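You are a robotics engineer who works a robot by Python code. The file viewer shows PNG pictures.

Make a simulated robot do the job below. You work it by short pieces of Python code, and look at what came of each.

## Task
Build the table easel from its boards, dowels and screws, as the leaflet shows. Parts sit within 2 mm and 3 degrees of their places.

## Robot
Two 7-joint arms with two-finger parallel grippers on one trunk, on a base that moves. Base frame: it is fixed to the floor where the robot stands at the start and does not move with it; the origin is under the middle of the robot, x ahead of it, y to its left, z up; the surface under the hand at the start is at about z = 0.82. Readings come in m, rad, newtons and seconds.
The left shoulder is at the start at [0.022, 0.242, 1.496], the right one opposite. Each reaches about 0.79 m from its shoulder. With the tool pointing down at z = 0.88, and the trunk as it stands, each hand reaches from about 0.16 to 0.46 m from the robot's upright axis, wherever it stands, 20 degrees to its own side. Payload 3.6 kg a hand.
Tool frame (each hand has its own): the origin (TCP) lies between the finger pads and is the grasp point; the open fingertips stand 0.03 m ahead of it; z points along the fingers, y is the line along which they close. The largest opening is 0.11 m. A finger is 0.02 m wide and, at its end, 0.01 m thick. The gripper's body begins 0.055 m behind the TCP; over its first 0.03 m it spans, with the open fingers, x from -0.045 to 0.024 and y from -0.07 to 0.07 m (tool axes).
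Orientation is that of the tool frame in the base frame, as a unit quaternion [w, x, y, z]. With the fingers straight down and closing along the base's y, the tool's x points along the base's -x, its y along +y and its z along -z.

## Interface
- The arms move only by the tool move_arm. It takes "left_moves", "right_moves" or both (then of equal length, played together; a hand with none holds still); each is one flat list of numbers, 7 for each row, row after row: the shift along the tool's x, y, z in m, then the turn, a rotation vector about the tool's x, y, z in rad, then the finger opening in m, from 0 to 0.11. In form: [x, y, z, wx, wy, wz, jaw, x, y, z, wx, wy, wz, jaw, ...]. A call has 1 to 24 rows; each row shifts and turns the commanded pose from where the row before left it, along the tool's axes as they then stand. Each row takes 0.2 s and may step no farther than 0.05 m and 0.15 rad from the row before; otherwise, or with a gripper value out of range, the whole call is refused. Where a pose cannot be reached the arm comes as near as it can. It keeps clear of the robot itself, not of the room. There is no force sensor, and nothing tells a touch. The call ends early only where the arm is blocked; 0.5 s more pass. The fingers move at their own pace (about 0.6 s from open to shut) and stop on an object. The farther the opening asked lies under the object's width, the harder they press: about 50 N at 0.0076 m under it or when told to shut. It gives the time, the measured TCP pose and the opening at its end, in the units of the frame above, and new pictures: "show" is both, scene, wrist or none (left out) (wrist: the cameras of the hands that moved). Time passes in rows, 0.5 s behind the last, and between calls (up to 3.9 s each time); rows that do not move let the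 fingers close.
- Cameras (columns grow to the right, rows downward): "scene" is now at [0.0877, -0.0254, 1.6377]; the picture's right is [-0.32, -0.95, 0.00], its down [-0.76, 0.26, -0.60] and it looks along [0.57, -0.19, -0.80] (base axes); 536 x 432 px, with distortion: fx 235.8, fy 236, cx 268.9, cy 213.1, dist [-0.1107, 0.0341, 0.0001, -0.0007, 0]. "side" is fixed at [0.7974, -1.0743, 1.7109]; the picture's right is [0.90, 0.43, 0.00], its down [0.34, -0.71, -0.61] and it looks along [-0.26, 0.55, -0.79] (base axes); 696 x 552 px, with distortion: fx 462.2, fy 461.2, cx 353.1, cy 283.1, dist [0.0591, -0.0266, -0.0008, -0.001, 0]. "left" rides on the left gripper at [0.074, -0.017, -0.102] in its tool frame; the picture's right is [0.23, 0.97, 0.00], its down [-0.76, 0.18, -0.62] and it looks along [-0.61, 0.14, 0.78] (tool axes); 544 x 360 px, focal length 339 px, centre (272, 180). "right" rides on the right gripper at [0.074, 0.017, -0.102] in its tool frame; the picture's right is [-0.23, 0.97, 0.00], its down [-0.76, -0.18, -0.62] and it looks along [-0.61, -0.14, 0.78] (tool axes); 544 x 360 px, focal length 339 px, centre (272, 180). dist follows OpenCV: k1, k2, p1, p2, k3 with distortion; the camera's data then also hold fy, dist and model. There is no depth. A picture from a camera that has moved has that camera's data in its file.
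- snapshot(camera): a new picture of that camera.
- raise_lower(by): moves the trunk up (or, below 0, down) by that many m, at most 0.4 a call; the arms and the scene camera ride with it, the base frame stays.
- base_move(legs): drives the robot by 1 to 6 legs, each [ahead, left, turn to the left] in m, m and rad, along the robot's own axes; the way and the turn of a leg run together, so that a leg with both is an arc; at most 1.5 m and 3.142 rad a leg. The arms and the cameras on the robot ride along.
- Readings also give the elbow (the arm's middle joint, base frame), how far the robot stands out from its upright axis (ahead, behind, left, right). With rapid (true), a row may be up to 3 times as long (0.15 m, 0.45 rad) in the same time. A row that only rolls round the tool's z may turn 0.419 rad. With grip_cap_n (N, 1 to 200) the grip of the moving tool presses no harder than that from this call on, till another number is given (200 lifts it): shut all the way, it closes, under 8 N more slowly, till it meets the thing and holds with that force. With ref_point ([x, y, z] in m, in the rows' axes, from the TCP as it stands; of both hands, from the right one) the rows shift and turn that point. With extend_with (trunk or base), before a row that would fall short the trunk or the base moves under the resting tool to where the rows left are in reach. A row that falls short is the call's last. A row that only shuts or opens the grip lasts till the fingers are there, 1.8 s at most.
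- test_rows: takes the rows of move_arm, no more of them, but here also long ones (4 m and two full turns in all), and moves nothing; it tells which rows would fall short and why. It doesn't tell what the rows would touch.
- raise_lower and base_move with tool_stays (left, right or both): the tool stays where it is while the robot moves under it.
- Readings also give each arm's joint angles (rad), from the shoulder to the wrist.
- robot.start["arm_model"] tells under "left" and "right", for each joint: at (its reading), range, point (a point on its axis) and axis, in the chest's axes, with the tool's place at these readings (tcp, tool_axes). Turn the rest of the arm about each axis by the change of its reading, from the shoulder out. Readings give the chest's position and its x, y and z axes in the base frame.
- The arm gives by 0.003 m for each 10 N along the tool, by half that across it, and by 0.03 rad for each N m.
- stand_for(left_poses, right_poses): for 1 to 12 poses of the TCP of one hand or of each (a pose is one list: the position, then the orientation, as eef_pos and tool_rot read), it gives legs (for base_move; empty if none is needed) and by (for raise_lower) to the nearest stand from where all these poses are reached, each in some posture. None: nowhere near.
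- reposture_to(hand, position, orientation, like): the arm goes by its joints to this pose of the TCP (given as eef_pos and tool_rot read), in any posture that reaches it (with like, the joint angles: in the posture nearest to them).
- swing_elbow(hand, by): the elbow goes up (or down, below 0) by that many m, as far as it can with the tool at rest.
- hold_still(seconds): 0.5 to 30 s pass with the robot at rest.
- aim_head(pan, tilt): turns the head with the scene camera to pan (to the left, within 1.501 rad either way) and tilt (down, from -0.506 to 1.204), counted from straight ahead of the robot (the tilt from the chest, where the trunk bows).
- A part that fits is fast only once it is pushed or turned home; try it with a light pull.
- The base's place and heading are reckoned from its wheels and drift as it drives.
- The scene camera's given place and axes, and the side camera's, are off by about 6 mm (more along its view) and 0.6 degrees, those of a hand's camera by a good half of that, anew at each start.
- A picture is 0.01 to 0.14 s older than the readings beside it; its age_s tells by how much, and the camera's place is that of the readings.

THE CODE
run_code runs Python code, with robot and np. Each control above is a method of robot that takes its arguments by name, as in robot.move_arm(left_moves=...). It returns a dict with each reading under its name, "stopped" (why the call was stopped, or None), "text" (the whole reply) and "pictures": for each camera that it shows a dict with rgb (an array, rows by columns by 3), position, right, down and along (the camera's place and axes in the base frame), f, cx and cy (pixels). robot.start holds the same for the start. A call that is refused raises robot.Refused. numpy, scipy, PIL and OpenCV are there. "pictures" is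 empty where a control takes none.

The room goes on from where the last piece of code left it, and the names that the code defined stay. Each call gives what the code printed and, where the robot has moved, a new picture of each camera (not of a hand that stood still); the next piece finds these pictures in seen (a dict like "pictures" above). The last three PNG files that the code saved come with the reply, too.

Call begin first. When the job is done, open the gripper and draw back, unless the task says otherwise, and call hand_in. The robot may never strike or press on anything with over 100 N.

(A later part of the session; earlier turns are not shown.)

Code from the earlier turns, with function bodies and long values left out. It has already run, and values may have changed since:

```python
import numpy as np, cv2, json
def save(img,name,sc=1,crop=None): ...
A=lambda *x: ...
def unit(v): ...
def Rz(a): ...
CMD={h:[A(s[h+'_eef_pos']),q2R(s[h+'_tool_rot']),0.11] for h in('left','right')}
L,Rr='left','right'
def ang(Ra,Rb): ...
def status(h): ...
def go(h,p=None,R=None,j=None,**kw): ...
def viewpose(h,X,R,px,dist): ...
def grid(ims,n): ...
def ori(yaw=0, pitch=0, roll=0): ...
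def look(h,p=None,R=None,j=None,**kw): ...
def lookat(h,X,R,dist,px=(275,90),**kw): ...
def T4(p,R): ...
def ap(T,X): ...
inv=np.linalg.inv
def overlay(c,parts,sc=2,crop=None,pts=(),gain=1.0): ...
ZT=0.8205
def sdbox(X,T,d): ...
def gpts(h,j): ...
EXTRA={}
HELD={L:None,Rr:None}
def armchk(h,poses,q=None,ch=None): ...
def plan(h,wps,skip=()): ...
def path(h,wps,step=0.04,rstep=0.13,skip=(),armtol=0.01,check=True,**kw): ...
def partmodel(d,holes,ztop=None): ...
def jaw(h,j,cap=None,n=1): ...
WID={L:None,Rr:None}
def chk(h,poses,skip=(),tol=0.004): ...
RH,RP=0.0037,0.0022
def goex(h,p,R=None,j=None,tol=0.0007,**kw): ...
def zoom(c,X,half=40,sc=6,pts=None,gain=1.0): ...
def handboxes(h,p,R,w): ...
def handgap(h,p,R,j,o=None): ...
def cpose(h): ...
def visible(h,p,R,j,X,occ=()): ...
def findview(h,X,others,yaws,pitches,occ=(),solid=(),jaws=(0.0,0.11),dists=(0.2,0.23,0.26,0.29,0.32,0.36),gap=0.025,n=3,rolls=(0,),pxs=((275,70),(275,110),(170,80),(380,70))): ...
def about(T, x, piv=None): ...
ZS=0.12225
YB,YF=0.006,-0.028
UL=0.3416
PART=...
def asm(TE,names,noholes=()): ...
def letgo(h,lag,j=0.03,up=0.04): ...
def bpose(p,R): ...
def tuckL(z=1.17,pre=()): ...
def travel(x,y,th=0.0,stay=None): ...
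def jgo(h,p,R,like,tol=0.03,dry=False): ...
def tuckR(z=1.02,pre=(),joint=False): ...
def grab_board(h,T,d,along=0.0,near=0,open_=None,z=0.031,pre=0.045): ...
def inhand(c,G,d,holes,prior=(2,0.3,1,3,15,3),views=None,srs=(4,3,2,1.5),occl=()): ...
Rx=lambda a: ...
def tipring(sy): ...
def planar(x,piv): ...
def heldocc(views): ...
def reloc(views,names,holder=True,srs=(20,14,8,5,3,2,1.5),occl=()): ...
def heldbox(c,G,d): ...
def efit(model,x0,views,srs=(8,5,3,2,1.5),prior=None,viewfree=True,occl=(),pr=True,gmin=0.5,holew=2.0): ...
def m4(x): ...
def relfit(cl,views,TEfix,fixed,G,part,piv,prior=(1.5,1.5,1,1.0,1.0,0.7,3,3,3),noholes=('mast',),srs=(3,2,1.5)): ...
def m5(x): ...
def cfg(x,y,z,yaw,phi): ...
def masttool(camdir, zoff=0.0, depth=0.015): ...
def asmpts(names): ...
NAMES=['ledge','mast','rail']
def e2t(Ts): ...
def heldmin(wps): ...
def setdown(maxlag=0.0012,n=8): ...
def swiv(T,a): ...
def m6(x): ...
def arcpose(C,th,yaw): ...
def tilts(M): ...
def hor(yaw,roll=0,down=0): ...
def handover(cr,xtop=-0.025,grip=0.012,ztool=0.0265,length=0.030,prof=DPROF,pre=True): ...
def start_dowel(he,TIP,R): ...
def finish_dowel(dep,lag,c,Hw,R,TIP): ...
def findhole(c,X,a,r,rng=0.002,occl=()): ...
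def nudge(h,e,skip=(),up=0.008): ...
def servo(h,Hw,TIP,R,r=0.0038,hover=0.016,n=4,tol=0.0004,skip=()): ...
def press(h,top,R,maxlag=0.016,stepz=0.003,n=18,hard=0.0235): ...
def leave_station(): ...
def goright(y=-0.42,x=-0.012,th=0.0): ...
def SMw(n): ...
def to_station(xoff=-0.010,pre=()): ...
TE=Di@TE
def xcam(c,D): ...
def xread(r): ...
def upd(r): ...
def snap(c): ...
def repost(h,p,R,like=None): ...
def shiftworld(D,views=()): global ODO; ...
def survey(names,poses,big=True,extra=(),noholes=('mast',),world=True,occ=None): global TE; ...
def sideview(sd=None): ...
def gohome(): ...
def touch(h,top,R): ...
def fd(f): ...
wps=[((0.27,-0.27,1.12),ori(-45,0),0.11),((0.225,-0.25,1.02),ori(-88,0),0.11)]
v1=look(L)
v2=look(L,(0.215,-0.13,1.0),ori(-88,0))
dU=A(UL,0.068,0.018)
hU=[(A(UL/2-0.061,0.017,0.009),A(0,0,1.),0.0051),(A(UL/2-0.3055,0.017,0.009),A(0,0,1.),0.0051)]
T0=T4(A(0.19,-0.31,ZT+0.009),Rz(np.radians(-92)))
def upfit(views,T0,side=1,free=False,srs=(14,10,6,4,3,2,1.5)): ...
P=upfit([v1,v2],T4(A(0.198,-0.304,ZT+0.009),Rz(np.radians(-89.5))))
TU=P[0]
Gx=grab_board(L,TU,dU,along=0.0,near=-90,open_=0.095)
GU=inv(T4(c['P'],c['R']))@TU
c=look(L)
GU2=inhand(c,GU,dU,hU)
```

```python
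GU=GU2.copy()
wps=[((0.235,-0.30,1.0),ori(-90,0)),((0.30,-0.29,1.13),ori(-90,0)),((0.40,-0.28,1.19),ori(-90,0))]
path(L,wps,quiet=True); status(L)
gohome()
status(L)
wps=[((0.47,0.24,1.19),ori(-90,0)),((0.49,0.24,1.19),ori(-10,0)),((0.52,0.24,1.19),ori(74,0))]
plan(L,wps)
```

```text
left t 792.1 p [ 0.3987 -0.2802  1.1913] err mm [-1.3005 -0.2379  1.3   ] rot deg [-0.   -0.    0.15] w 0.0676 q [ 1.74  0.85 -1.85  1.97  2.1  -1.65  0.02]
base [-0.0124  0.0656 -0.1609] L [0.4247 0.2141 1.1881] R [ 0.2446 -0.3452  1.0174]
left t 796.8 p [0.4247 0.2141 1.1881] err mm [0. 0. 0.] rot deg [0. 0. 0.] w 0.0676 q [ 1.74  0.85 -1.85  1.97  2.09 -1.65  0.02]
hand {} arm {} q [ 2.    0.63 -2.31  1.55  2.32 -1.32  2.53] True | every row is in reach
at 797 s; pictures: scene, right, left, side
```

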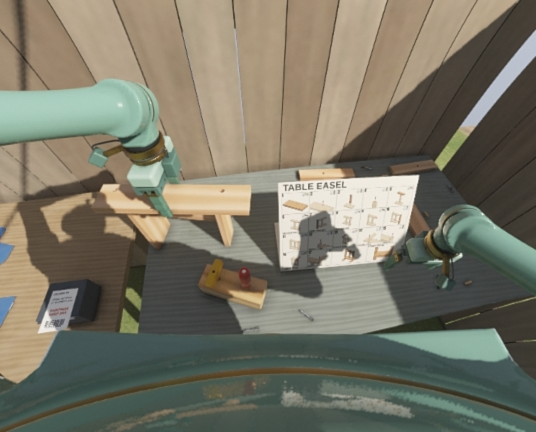

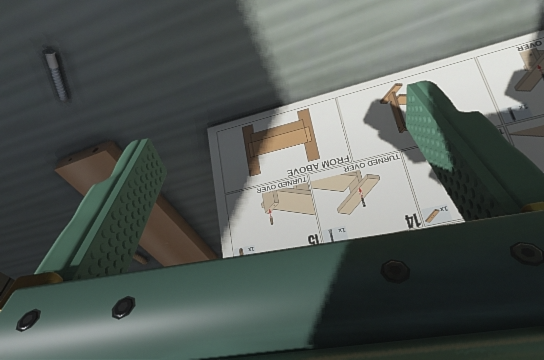

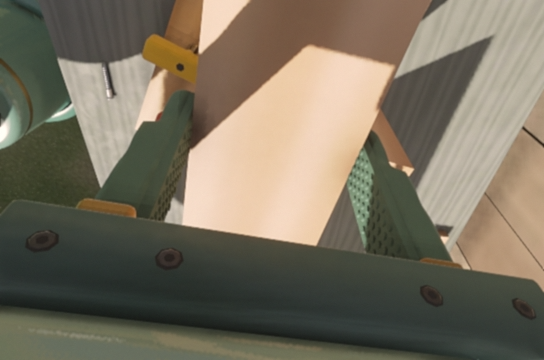

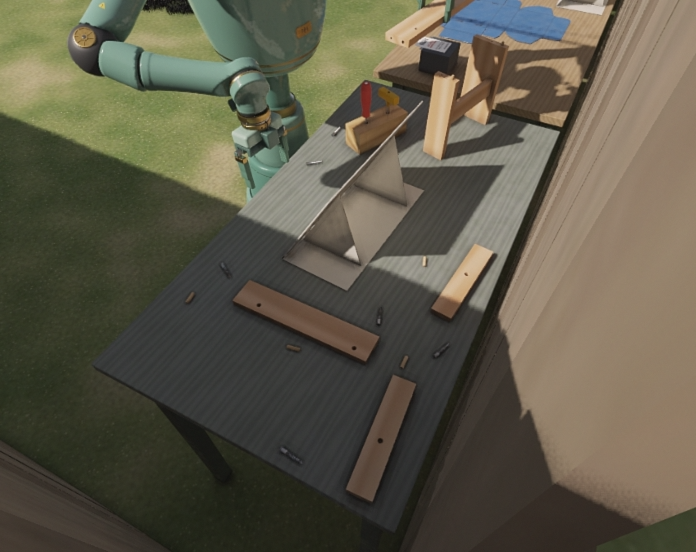

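```python
path(L,[((0.47,0.24,1.19),ori(-90,0)),((0.48,0.24,1.19),ori(-16,0))],quiet=True)
survey(NAMES,[((0.48,0.25,1.19),ori(-16,0)),((0.50,0.22,1.20),ori(-16,-4))],occ=(GU,dU))
print(TE)
```

```text
moved [-4.7  7.2 15.7]
fit n 614 med px 0.21 in 0.84 x [ 0.24  0.25 -0.43  0.85 -1.88 -0.84] sd [0.39 0.39 0.26 1.27 1.24 1.17]
[[-0.001   0.9596 -0.2814  0.5589]
 [-0.0003 -0.2814 -0.9596  0.2363]
 [-1.     -0.0009  0.0006  0.9432]
 [ 0.      0.      0.      1.    ]]
at 803 s; pictures: scene, left, side, s.png
```

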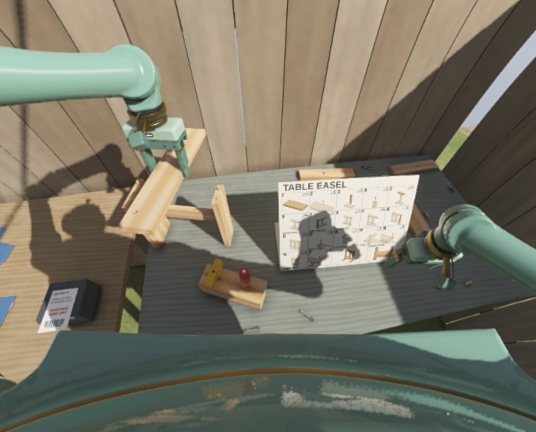

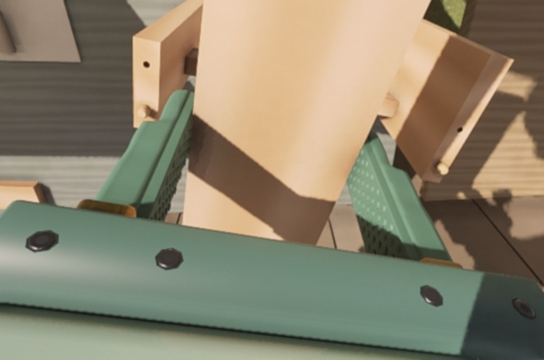

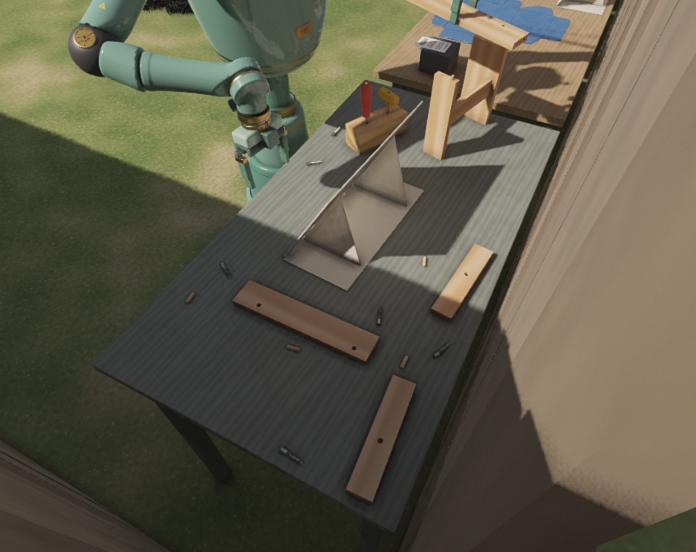

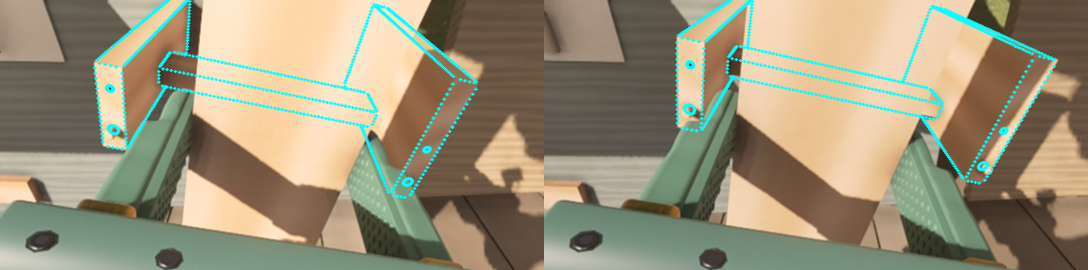

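```python
RUE_L=np.array([[0,0,-1.],[0,-1.,0],[-1.,0,0]])  # columns: U axes in E
def upgoal(gap,name='upL',RUE=RUE_L):
    Tg=TE@T4(PART[name][0][:3,3],RUE)
    Tg=Tg.copy(); Tg[2,3]+=gap
    # level it
    xa=Tg[:3,0].copy(); xa[2]=0; xa=unit(xa)
    Tg[:3,:3]=np.c_[xa,np.cross(A(0,0,1.),xa),A(0,0,1.)]
    return Tg
Tg=upgoal(0.06); Tt=Tg@inv(GU); print(Tt)
path(L,[((0.52,0.24,1.19),ori(74,0)),(Tt[:3,3],Tt[:3,:3])],quiet=True); status(L)
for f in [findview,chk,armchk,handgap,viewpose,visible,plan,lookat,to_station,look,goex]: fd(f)
```

```text
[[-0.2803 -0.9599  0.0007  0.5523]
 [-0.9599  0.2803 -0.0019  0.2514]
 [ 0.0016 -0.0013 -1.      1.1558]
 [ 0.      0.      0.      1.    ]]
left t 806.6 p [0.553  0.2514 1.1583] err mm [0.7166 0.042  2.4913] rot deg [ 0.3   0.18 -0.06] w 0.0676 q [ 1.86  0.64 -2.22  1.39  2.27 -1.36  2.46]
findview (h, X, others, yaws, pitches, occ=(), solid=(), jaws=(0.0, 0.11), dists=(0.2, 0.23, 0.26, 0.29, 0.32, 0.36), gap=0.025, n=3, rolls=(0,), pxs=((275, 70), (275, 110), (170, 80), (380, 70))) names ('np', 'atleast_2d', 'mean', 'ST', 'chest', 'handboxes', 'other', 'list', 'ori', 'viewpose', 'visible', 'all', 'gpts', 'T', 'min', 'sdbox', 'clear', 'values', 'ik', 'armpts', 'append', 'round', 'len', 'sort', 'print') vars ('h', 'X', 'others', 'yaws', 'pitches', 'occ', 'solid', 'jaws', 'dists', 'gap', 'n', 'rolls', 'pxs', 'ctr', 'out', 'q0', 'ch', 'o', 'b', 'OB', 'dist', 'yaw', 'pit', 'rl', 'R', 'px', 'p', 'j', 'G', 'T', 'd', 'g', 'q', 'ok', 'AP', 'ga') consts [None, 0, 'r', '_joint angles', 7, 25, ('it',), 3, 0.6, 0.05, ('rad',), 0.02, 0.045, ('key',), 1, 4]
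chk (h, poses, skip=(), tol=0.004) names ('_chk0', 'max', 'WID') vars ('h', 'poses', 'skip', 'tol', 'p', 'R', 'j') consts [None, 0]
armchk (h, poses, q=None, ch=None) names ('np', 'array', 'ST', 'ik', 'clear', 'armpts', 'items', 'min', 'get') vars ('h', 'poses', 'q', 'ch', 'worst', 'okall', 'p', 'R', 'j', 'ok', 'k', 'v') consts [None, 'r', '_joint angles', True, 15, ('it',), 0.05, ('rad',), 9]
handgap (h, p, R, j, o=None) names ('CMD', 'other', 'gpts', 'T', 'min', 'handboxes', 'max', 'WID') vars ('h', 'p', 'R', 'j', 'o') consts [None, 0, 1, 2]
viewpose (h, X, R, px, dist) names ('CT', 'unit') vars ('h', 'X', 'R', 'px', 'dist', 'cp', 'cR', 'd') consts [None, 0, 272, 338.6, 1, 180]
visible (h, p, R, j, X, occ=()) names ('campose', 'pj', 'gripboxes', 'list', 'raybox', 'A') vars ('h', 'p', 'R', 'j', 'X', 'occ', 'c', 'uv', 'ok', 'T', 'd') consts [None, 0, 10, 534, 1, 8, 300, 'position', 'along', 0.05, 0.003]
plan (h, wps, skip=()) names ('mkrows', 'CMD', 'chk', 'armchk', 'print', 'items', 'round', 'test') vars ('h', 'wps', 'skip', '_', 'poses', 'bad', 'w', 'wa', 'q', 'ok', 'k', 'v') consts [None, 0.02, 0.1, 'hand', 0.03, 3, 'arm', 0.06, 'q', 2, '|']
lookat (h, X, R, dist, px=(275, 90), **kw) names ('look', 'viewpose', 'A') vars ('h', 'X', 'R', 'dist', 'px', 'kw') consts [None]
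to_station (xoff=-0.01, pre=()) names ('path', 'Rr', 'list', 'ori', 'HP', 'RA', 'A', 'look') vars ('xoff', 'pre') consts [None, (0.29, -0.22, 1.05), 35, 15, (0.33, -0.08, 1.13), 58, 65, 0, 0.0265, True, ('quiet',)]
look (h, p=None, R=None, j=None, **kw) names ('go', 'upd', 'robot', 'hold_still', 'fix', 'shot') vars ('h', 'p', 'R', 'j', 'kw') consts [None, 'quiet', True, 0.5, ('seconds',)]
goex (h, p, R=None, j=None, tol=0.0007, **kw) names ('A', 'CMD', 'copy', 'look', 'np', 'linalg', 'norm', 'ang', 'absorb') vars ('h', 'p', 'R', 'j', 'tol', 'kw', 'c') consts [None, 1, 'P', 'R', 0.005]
at 807 s; pictures: scene, left, side
```

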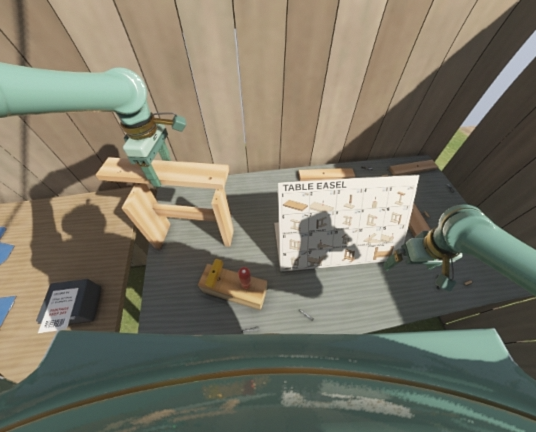

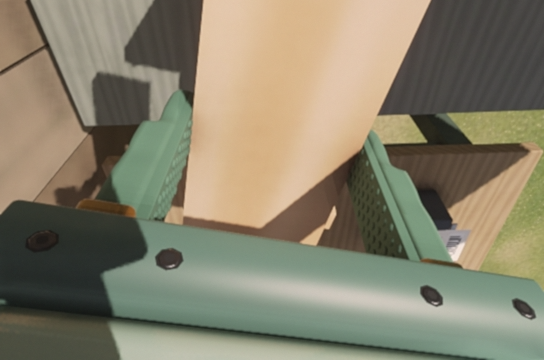

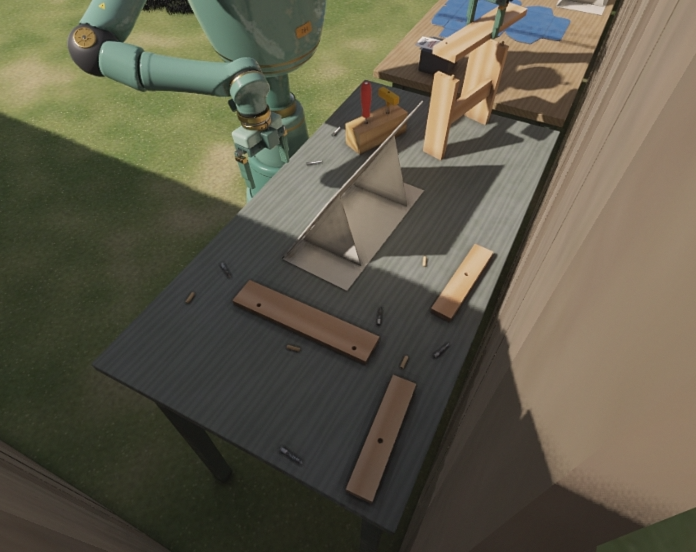

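```python
DW=[ap(TE,A(-0.132,YB,s*ZS)) for s in (1,-1)]  # rail, ledge dowel tops
print(DW)
Tu=upgoal(0.04)
Xs=np.array([DW[0],DW[0]+A(0,0,0.05),DW[0]+A(0,0,-0.03)])
oth=[(CMD[L][0]+A(0,0,-0.04),CMD[L][1],0.068),(CMD[L][0],CMD[L][1],0.068)]
try:
    o=findview(Rr,Xs,oth,yaws=(20,35,50,65,80),pitches=(40,55,70,85),solid=[(Tu,dU)],jaws=(0.11,),n=8,pxs=((275,110),(275,150),(200,120),(350,120)))
except Exception as e: print('E',e)
Xs=np.array([DW[1],DW[1]+A(0,0,0.05),DW[1]+A(0,0,-0.03)])
try:
    o2=findview(Rr,Xs,oth,yaws=(20,35,50,65,80),pitches=(40,55,70,85),solid=[(Tu,dU)],jaws=(0.11,),n=8,pxs=((275,110),(275,150),(200,120),(350,120)))
except Exception as e: print('E',e)
```

```text
[array([0.5304, 0.1173, 1.0753]), array([0.5992, 0.3519, 1.0752])]
[0.4645 0.0751 1.0956] 0.11 (35, 70, 0, (275, 110), 0.2, np.float64(0.026), 0.117)
[0.4638 0.0746 1.0748] 0.11 (35, 85, 0, (275, 110), 0.2, 0.026, 0.069)
[0.4294 0.0923 1.0939] 0.11 (20, 55, 0, (275, 150), 0.23, np.float64(0.047), 0.136)
[0.4393 0.067  1.0939] 0.11 (35, 55, 0, (275, 150), 0.23, np.float64(0.051), 0.152)
[0.4447 0.0708 1.1203] 0.11 (35, 40, 0, (275, 150), 0.23, np.float64(0.044), np.float64(0.164))
[0.4329 0.0882 1.1199] 0.11 (20, 55, 0, (275, 110), 0.23, np.float64(0.043), 0.16)
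[0.4438 0.064  1.1199] 0.11 (35, 55, 0, (275, 110), 0.23, np.float64(0.041), np.float64(0.174))
[0.4356 0.0946 1.1203] 0.11 (20, 40, 0, (275, 150), 0.23, np.float64(0.041), np.float64(0.162))
[0.4569 0.2743 1.0533] 0.11 (35, 70, 0, (275, 150), 0.29, np.float64(0.031), 0.067)
[0.4615 0.2512 1.0656] 0.11 (20, 70, 0, (350, 120), 0.29, np.float64(0.031), 0.084)
[0.4351 0.238  1.0603] 0.11 (20, 70, 0, (350, 120), 0.32, 0.038, 0.075)
[0.4296 0.2508 1.0823] 0.11 (35, 70, 0, (275, 110), 0.32, np.float64(0.027), 0.083)
[0.4311 0.2605 1.0467] 0.11 (35, 70, 0, (275, 150), 0.32, 0.026, 0.056)
[0.3937 0.24   1.0986] 0.11 (35, 55, 0, (275, 150), 0.36, np.float64(0.048), 0.134)
[0.395  0.2312 1.0779] 0.11 (35, 70, 0, (275, 110), 0.36, 0.048, 0.084)
[0.3636 0.3022 1.0851] 0.11 (35, 70, 0, (200, 120), 0.36, np.float64(0.078), 0.113)
at 807 s; pictures: none, as the robot has not moved
```

```python
Tg=upgoal(0.06)
wps=[((0.29,-0.22,1.05),ori(35,15),0.11),((0.35,-0.06,1.12),ori(40,55)),((0.45,0.062,1.096),ori(35,70))]
plan(Rr,wps)
print('gap',handgap(Rr,A(0.45,0.062,1.096),ori(35,70),0.11))
path(Rr,wps,quiet=True)
cr=look(Rr); cl=look(L); status(Rr)
hUL=[(A(UL/2-0.061,0.017,0.009),A(0,0,1.),0.0051),(A(UL/2-0.3055,0.017,0.009),A(0,0,1.),0.0051),
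     (A(UL/2-0.061,-0.017,-0.009),A(0,0,-1.),RH),(A(UL/2-0.3055,-0.017,-0.009),A(0,0,-1.),RH)]
TUc=T4(cl['P'],cl['R'])@GU
save(overlay(cr,[(TUc,dU,hUL)]+asm(TE,NAMES,('mast',)),sc=2),'a.png'); save(cr['rgb'],'b.png',2)
```

```text
hand {} arm {} q [ 0.23  0.05 -0.71  1.74  0.44 -0.74  0.13] True | every row is in reach
gap 0.139254777875281
right t 812.2 p [0.4525 0.0612 1.0959] err mm [ 2.4794 -0.825  -0.1   ] rot deg [0.01 0.37 0.04] w 0.1092 q [ 0.24  0.06 -0.71  1.74  0.46 -0.75  0.13]
at 812 s; pictures: scene, right, side, a.png, b.png
```

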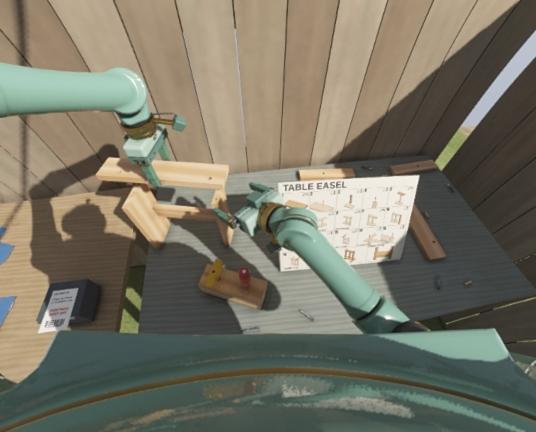

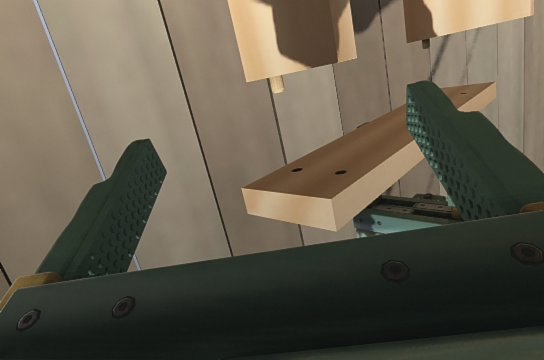

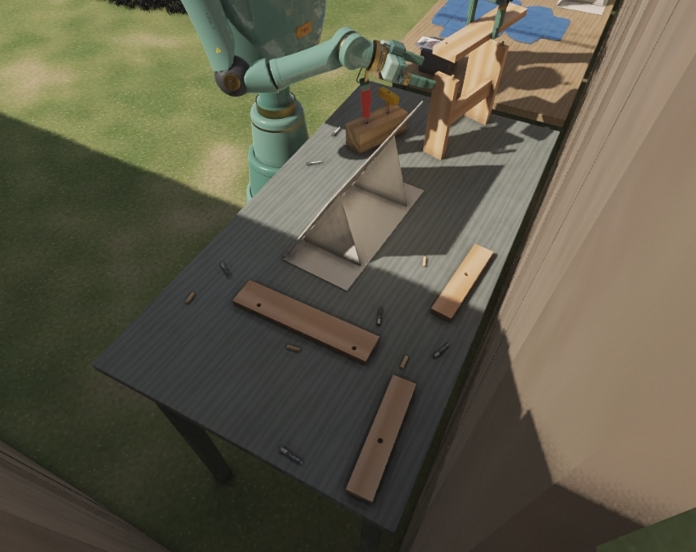

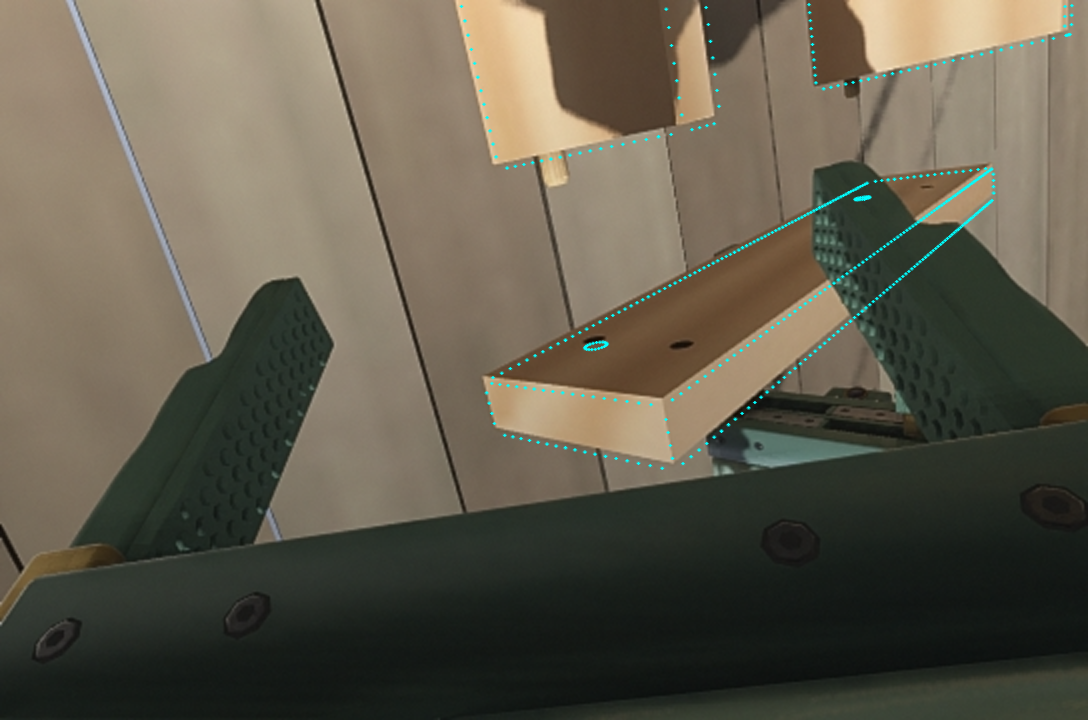

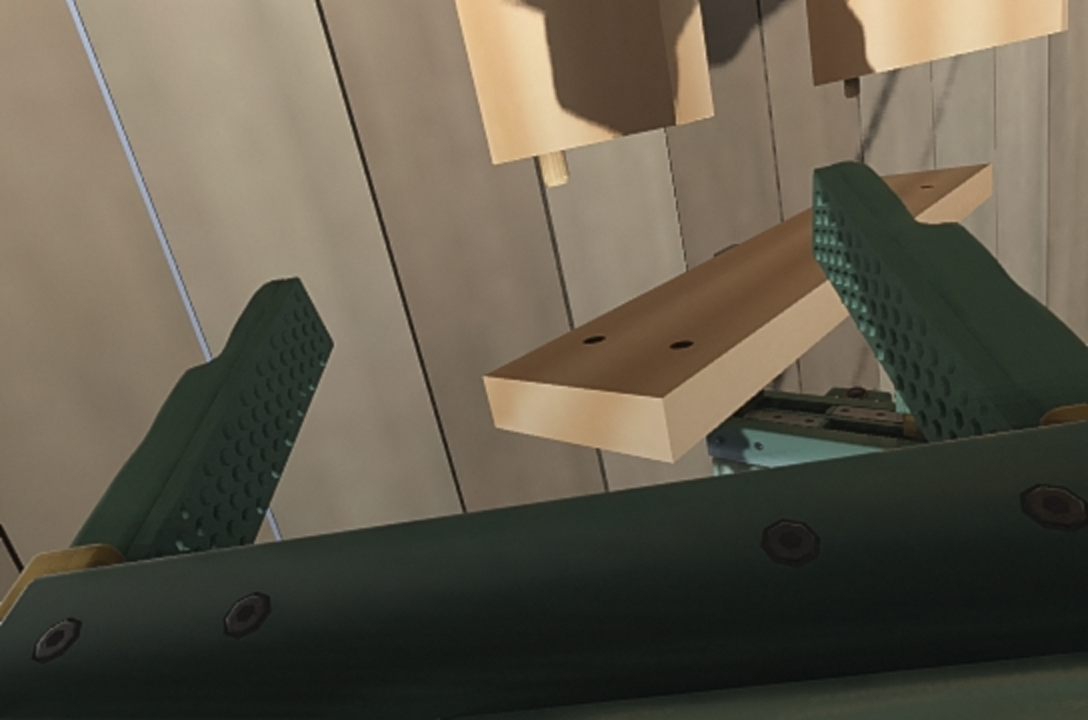

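```python
hUL=[(A(UL/2-0.061,0.017,0.009),A(0,0,1.),0.0051),(A(UL/2-0.3055,0.017,0.009),A(0,0,1.),0.0051),
     (A(UL/2-0.061,-0.017,-0.009),A(0,0,-1.),RH),(A(UL/2-0.3055,-0.017,-0.009),A(0,0,-1.),RH),
     (A(UL/2-0.061,0.017,-0.009),A(0,0,-1.),RH),(A(UL/2-0.3055,0.017,-0.009),A(0,0,-1.),RH)]
def upoff(views,cl,G,holes,dowE,dowU,names,pr=True,srs=(6,4,3,2,1.5),d=None):
    d=dU if d is None else d
    T0=T4(cl['P'],cl['R'])@G
    def m(x):
        return [(about(T0,x[:6]),d,holes)]+asm(about(TE,x[6:12]),names,('mast',))
    x=efit(m,np.zeros(12),views,srs=srs,prior=(2,2,1.5,4,5,4, 1.0,1.0,0.5,1.5,1.5,3),occl=handboxes(L,cl['P'],cl['R'],cl['w']),pr=pr)
    M=m(x); Tb=M[0][0]; Te=about(TE,x[6:12])
    e=[ap(Te,a)-ap(Tb,b) for a,b in zip(dowE,dowU)]   # dowel base minus hole
    if pr: print('dowel base - hole, mm',[np.round(v*1e3,2) for v in e])
    return e,M,Tb,Te
dowE=[A(-0.122,YB,ZS),A(-0.122,YB,-ZS)]; dowU=[hUL[3][0],hUL[2][0]]
Tt=upgoal(0.022)@inv(GU)
cl=goex(L,Tt[:3,3],Tt[:3,:3],skip=tuple(EXTRA))
cl=look(L)
VP=[((0.445,0.045,1.085),ori(48,70)),((0.43,0.10,1.09),ori(22,65)),((0.425,0.235,1.088),ori(33,66))]
plan(Rr,VP)
for p,R in VP: print(handgap(Rr,A(*p),R,0.11), min(sdbox(gpts(Rr,0.11)@R.T+A(*p),upgoal(0.022),dU)))
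```

```text
hand {'leaflet': 0.027, 'red': 0.019, 'rail': 0.003} arm {} q [ 0.2  -0.38 -0.87  1.37 -0.14 -0.75  0.44] True | every row is in reach
0.15654420961836304 0.046888449418980814
0.10648289807349542 0.03242814412159307
0.05211424012760103 0.013662847778330996
at 815 s; pictures: scene, left, side
```

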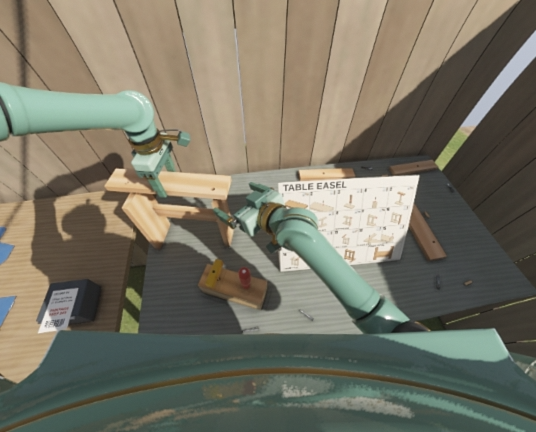

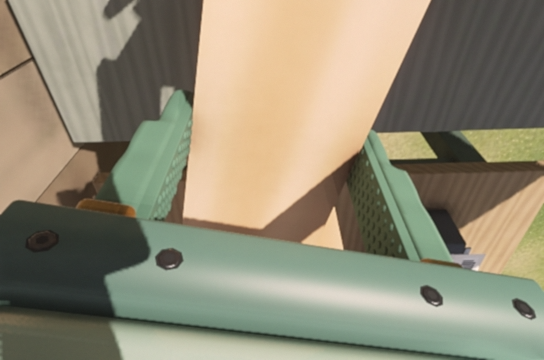

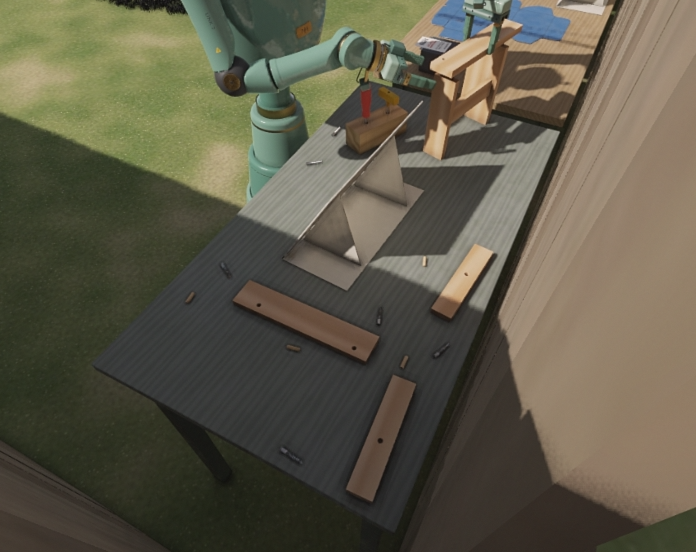

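```python
VP=[((0.44,0.04,1.09),ori(48,70)),((0.415,0.10,1.10),ori(22,62)),((0.39,0.23,1.105),ori(33,62))]
plan(Rr,VP)
V=[]
for p,R in VP:
    V.append(look(Rr,p,R))
cl=look(L)
e,M,Tb,Te=upoff(V,cl,GU,hUL,dowE,dowU,NAMES)
save(grid([overlay(v,M,sc=2,crop=(0,0,544,270)) for v in V],1),'a.png')
for i in range(3):
    upoff([V[j] for j in range(3) if j!=i],cl,GU,hUL,dowE,dowU,NAMES)
```

```text
hand {'leaflet': 0.029} arm {} q [ 0.09 -0.38 -0.9   1.56 -0.08 -0.96  0.42] True | every row is in reach
fit n 773 med px 0.13 in 0.94 x [-0.45  0.73 -0.9  -2.45  1.2   0.04 -0.45 -0.64 -0.82  0.06 -0.09  1.62] sd [0.42 0.38 0.27 1.04 2.27 1.51 0.39 0.34 0.27 0.99 1.36 1.11]
dowel base - hole, mm [array([  0.28,  -1.33, -22.43]), array([ -0.15,  -1.2 , -21.03])]
fit n 460 med px 0.1 in 0.95 x [-0.72  0.78 -1.05 -1.46  1.97 -1.18 -0.2  -0.53 -0.13  0.07 -0.03  1.67] sd [0.81 0.46 0.33 1.36 3.48 2.57 0.47 0.38 0.35 1.3  1.45 1.51]
dowel base - hole, mm [array([  0.99,  -1.31, -21.47]), array([  0.26,  -1.09, -20.25])]
fit n 516 med px 0.1 in 0.93 x [-0.7   0.21 -0.84 -2.57  0.17 -0.48 -0.1  -0.38 -0.72 -0.07  0.08  1.46] sd [0.59 0.58 0.32 1.28 2.53 1.76 0.42 0.41 0.3  1.04 1.38 1.31]
dowel base - hole, mm [array([  0.95,  -0.54, -22.37]), array([  0.43,  -0.38, -21.04])]
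fit n 571 med px 0.13 in 0.94 x [-0.66  0.77 -0.8  -2.5   1.38  0.4  -0.82 -0.79 -0.77 -0.13 -0.08  1.73] sd [0.46 0.41 0.33 1.2  2.28 1.63 0.44 0.39 0.3  1.03 1.38 1.2 ]
dowel base - hole, mm [array([  0.08,  -1.48, -22.47]), array([ -0.3 ,  -1.37, -21.09])]
at 822 s; pictures: scene, right, side, a.png
```

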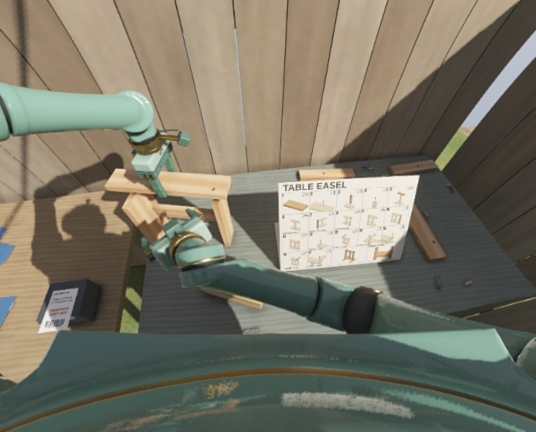

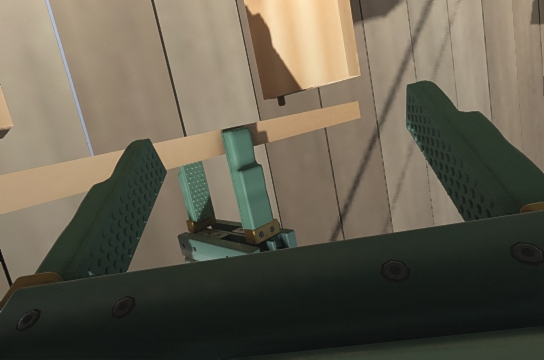

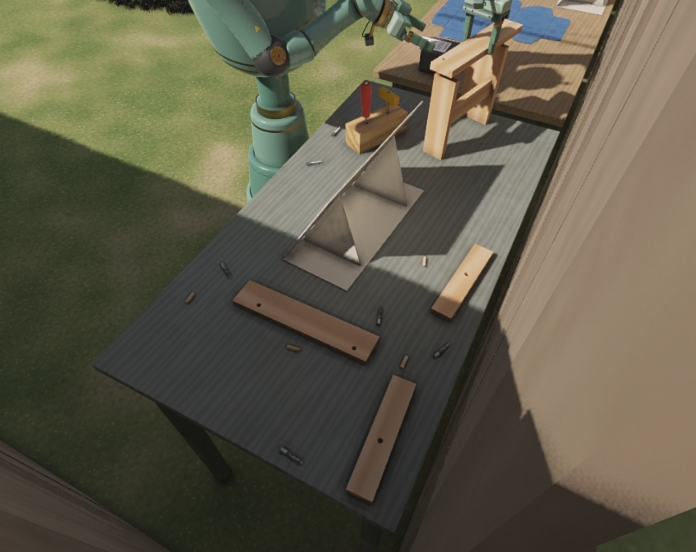

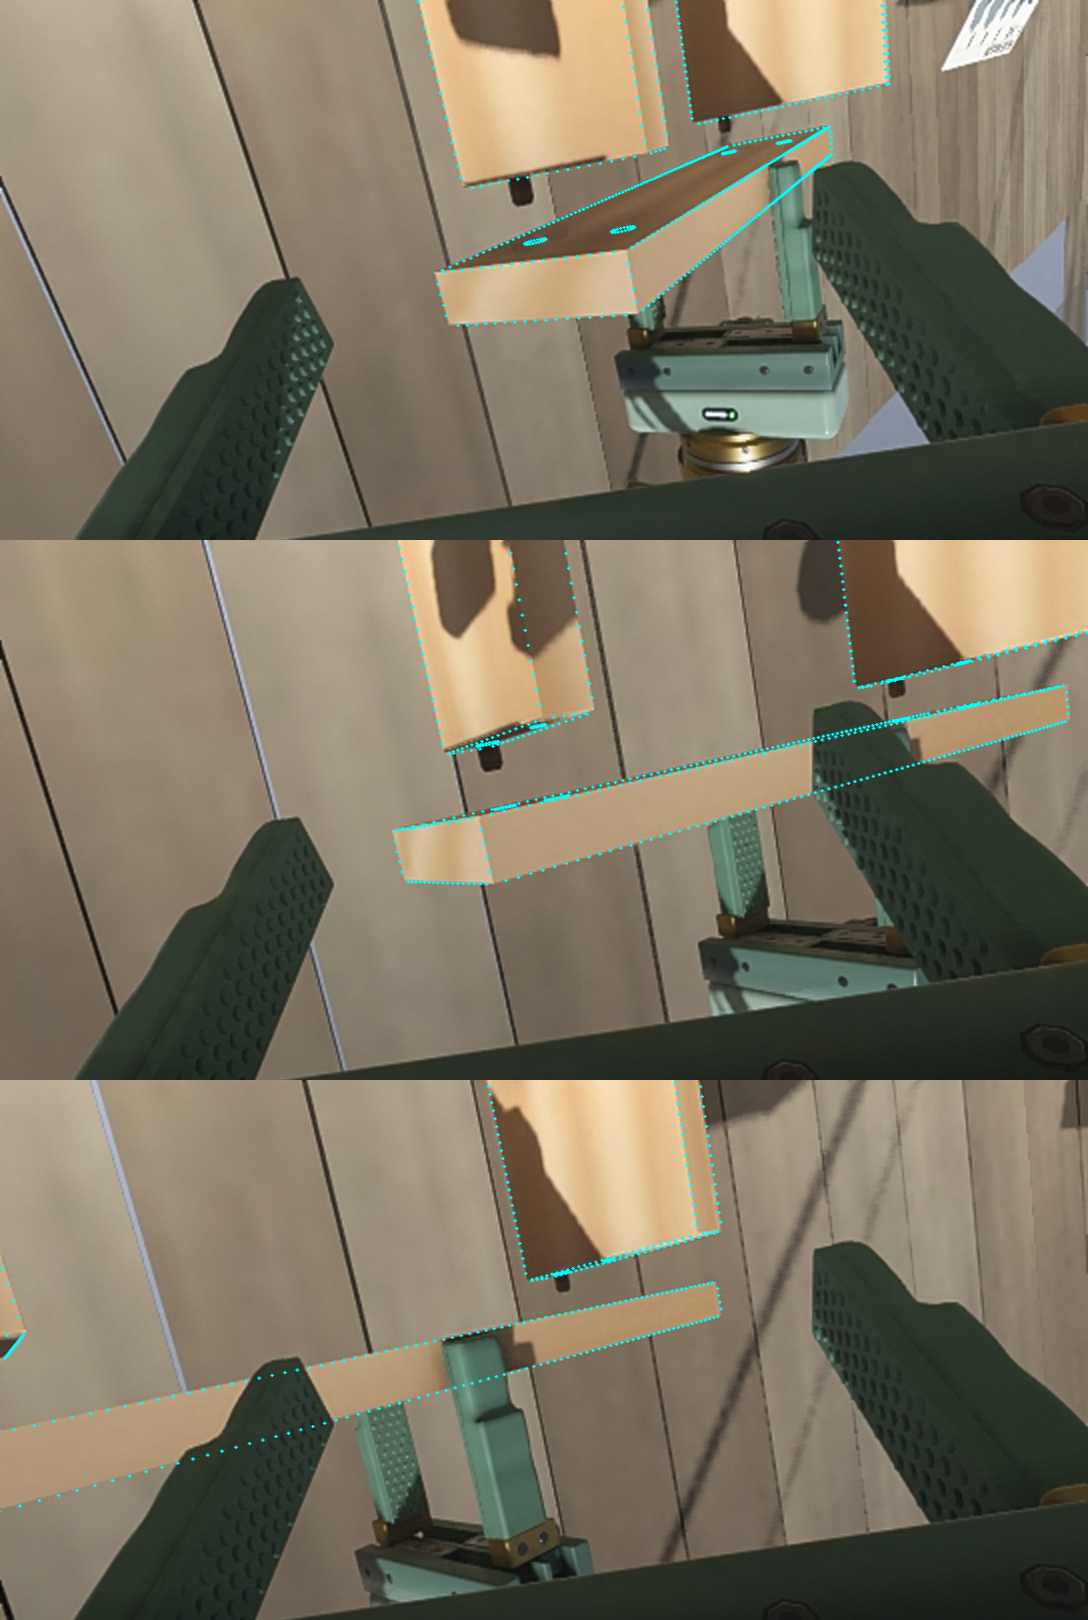

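```python
def upcorr(e,Tb,cl,gap,h=L):
    # rigid correction that takes the holes to gap above the dowel bases
    Hs=[ap(Tb,b) for b in dowU]; Ds=[h_+v+A(0,0,gap) for h_,v in zip(Hs,e)]
    a=unit(Hs[1]-Hs[0]); b=unit(Ds[1]-Ds[0])
    n0=Tb[:3,2]; n1=unit(A(0,0,1.)-b*b[2])
    F0=np.c_[a,np.cross(n0,a),n0]; F1=np.c_[b,np.cross(n1,b),n1]
    Rc=F1@F0.T
    m0=(Hs[0]+Hs[1])/2; m1=(Ds[0]+Ds[1])/2
    p=m1+Rc@(cl['P']-m0); R=Rc@cl['R']
    dp=p-cl['P']
    print('corr mm',np.round(dp*1e3,2),'deg',round(np.degrees(ang(R,cl['R'])),2))
    return CMD[h][0]+dp, Rc@CMD[h][1]
p,R=upcorr(e,Tb,cl,0.013)
SK=tuple(EXTRA)
path(L,[(p+A(0,0,0.016),R),(p,R)],step=0.008,quiet=True,skip=SK)
cl=look(L); status(L)
V=[look(Rr)]
for pp,RR in VP[1::-1]: V.append(look(Rr,pp,RR))
cl=look(L)
e,M,Tb,Te=upoff(V,cl,GU,hUL,dowE,dowU,NAMES)
ims=[]
for v in V:
    for k in range(2):
        Hh=ap(Tb,dowU[k])
        ims.append(zoom(v,Hh-A(0,0,0.005),half=25,sc=7,pts=np.array([Hh,Hh-A(0,0,0.003),Hh-A(0,0,0.008)])))
save(grid(ims,2),'a.png')
```

```text
corr mm [ 0.17 -1.51 -8.56] deg 0.5
left t 823.4 p [0.5511 0.2498 1.1092] err mm [-1.3204 -0.073  -0.0523] rot deg [-0.19  0.02 -0.17] w 0.0676 q [ 1.74  0.62 -2.21  1.35  2.19 -1.26  2.43]
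fit n 763 med px 0.11 in 0.94 x [-0.41  0.76 -0.92 -1.77  0.41 -0.3   0.07 -0.71 -0.75  0.56 -0.14  1.34] sd [0.46 0.43 0.28 1.09 2.9  1.52 0.38 0.33 0.27 1.   1.37 1.11]
dowel base - hole, mm [array([  0.75,  -0.51, -12.94]), array([  0.18,  -0.35, -13.25])]
at 828 s; pictures: scene, right, left, side, a.png
```

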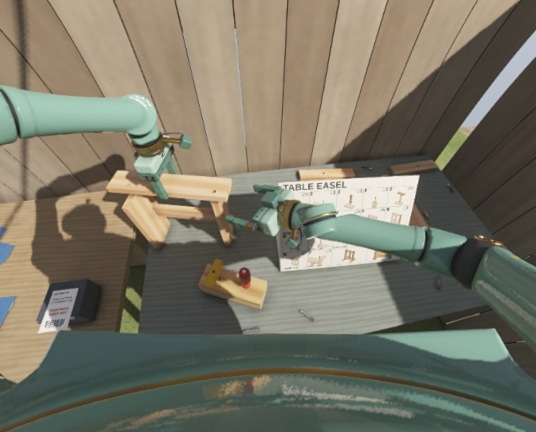

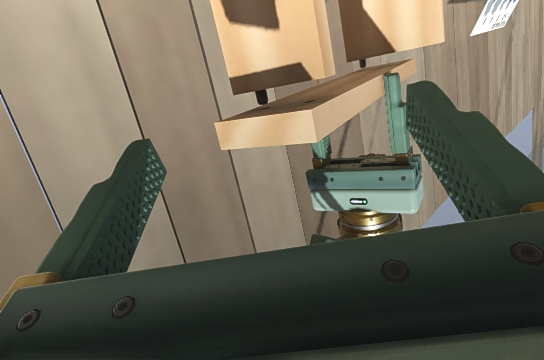

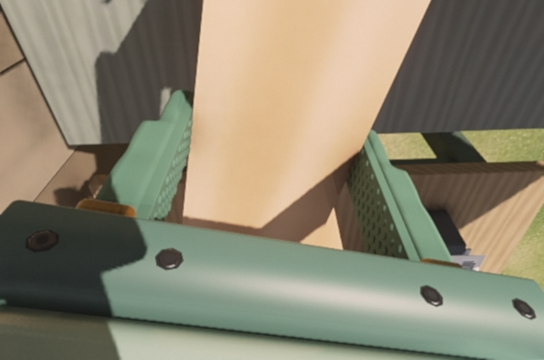

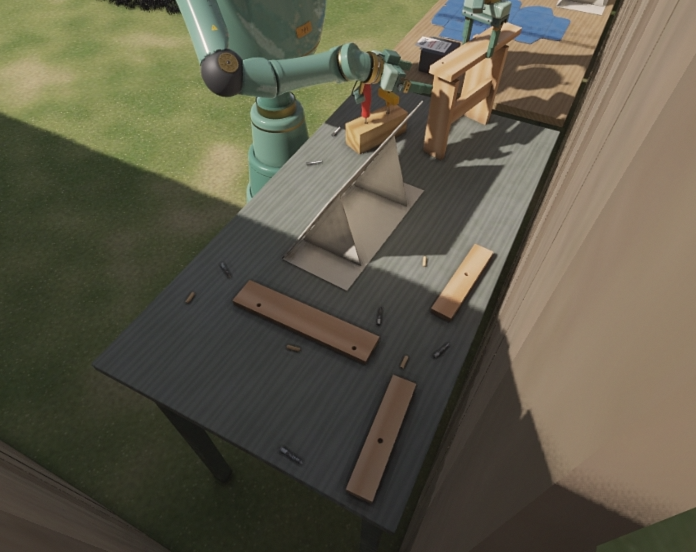

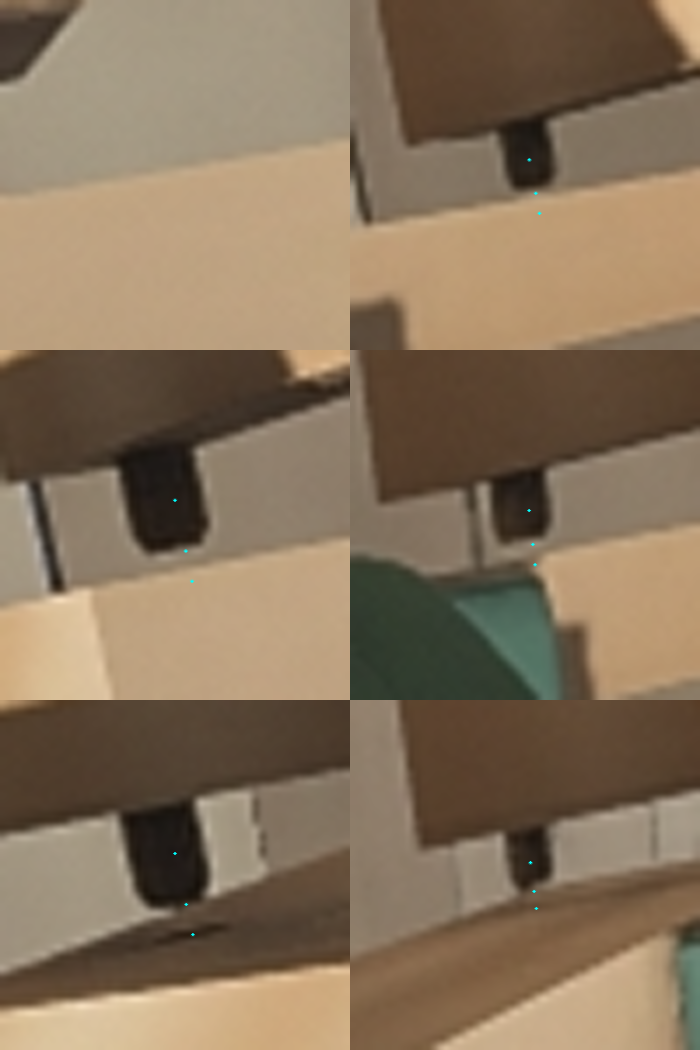

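```python
p,R=upcorr(e,Tb,cl,0.013)
path(L,[(p+A(0,0,0.010),R),(p,R)],step=0.008,quiet=True,skip=SK)
cl=look(L)
Gfit=inv(T4(cl['P'],cl['R']))@Tb
V=[look(Rr)]
def sink(n,dz=0.0015,maxlag=0.004,h=L,ref=None):
    c0=look(h) if ref is None else ref['c']; C0=CMD[h][0].copy() if ref is None else ref['C']
    for i in range(n):
        r=go(h,CMD[h][0]-A(0,0,dz),step=0.003,quiet=True,check=False,show='wrist')
        c=cpose(h)
        d=c['P']-c0['P']; lag=(C0[2]-CMD[h][0][2])+d[2]
        w=Rotation.from_matrix(c['R']@c0['R'].T).as_rotvec() if 'Rotation' in globals() else np.zeros(3)
        print('sink %.1f lag %.1f side'%(-d[2]*1e3,lag*1e3),np.round(d[:2]*1e3,1),'rot mrad (E X,Y,Z)',np.round(TE[:3,:3].T@w*1e3,1))
        if lag>maxlag: break
    return {'c':c0,'C':C0}
from scipy.spatial.transform import Rotation
ref=sink(8,maxlag=0.004)
cr=look(Rr)
save(grid([zoom(cr,ap(TE,a),half=30,sc=7) for a in dowE],2),'a.png')
```

```text
corr mm [ 0.3  -0.38 -0.19] deg 0.31
sink 1.4 lag 0.1 side [0.3 0.5] rot mrad (E X,Y,Z) [ 2.3 -1.1 -1. ]
sink 3.3 lag -0.3 side [0.1 0.1] rot mrad (E X,Y,Z) [ 0.6  0.6 -1. ]
sink 4.3 lag 0.2 side [-0.9  0.6] rot mrad (E X,Y,Z) [ 2.4 -0.9 -0.6]
sink 5.6 lag 0.4 side [0.5 0.7] rot mrad (E X,Y,Z) [ 4.8 -4.1 -0.3]
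sink 5.6 lag 1.9 side [0.3 0.4] rot mrad (E X,Y,Z) [ 4.7 -4.1  0.4]
sink 5.7 lag 3.3 side [0.  0.6] rot mrad (E X,Y,Z) [ 5.7 -1.6  2.1]
sink 6.3 lag 4.2 side [0.1 0.7] rot mrad (E X,Y,Z) [ 5.9 -2.4  3.4]
at 834 s; pictures: scene, left, side, a.png
```

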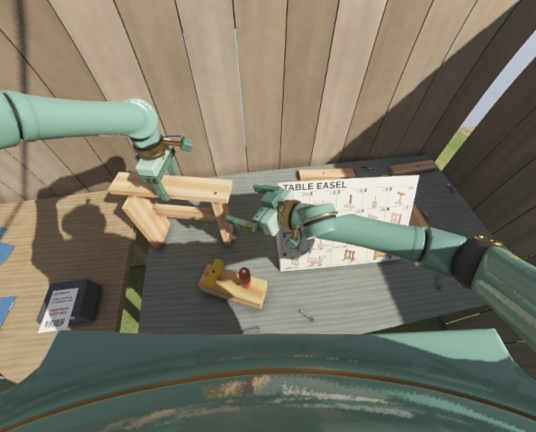

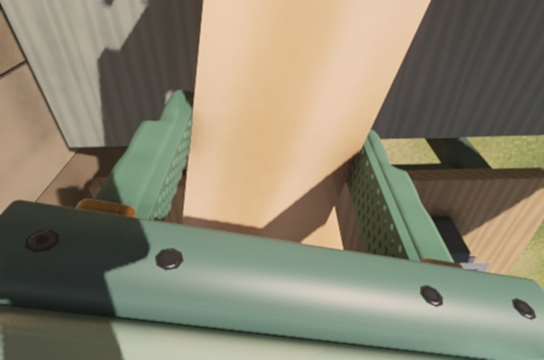

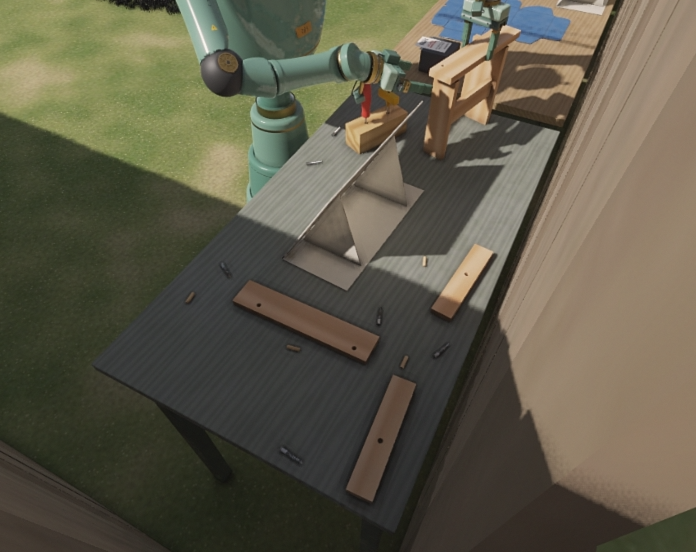

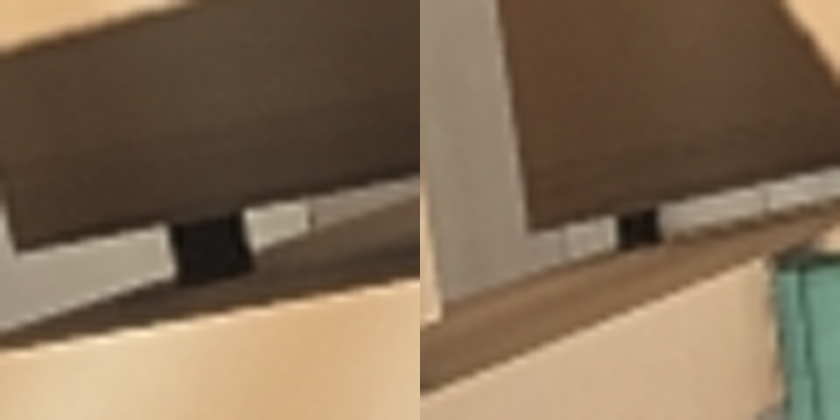

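```python
ref=sink(4,maxlag=0.0075,ref=ref)
cl=look(L); V=[look(Rr)]
e,M,Tb,Te=upoff(V,cl,GU,hUL,dowE,dowU,NAMES)
lag=cl['P'][2]-CMD[L][0][2]; print(lag)
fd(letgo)
go(L,CMD[L][0]+A(0,0,lag-0.0005),step=0.003,quiet=True,check=False)
jaw(L,0.10); WID[L]=0; print(HELD.keys()); 
HELD[L]=None
```

```text
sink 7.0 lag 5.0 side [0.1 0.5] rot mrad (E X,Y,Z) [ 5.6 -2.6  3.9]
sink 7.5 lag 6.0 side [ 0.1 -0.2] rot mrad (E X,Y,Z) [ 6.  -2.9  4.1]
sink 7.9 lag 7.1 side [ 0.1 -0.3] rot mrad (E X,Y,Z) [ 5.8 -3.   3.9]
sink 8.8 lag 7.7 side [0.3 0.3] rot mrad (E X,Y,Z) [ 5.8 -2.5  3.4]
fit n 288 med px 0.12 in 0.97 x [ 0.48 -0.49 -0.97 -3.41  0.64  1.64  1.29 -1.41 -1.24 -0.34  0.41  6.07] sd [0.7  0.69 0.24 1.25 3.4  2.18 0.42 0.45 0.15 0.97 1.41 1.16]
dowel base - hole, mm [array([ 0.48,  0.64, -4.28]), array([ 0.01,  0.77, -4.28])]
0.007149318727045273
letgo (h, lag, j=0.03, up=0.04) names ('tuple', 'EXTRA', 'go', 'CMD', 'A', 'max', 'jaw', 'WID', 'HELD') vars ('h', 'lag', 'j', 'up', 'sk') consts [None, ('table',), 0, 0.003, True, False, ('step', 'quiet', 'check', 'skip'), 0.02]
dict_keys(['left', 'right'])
at 839 s; pictures: scene, left, side
```

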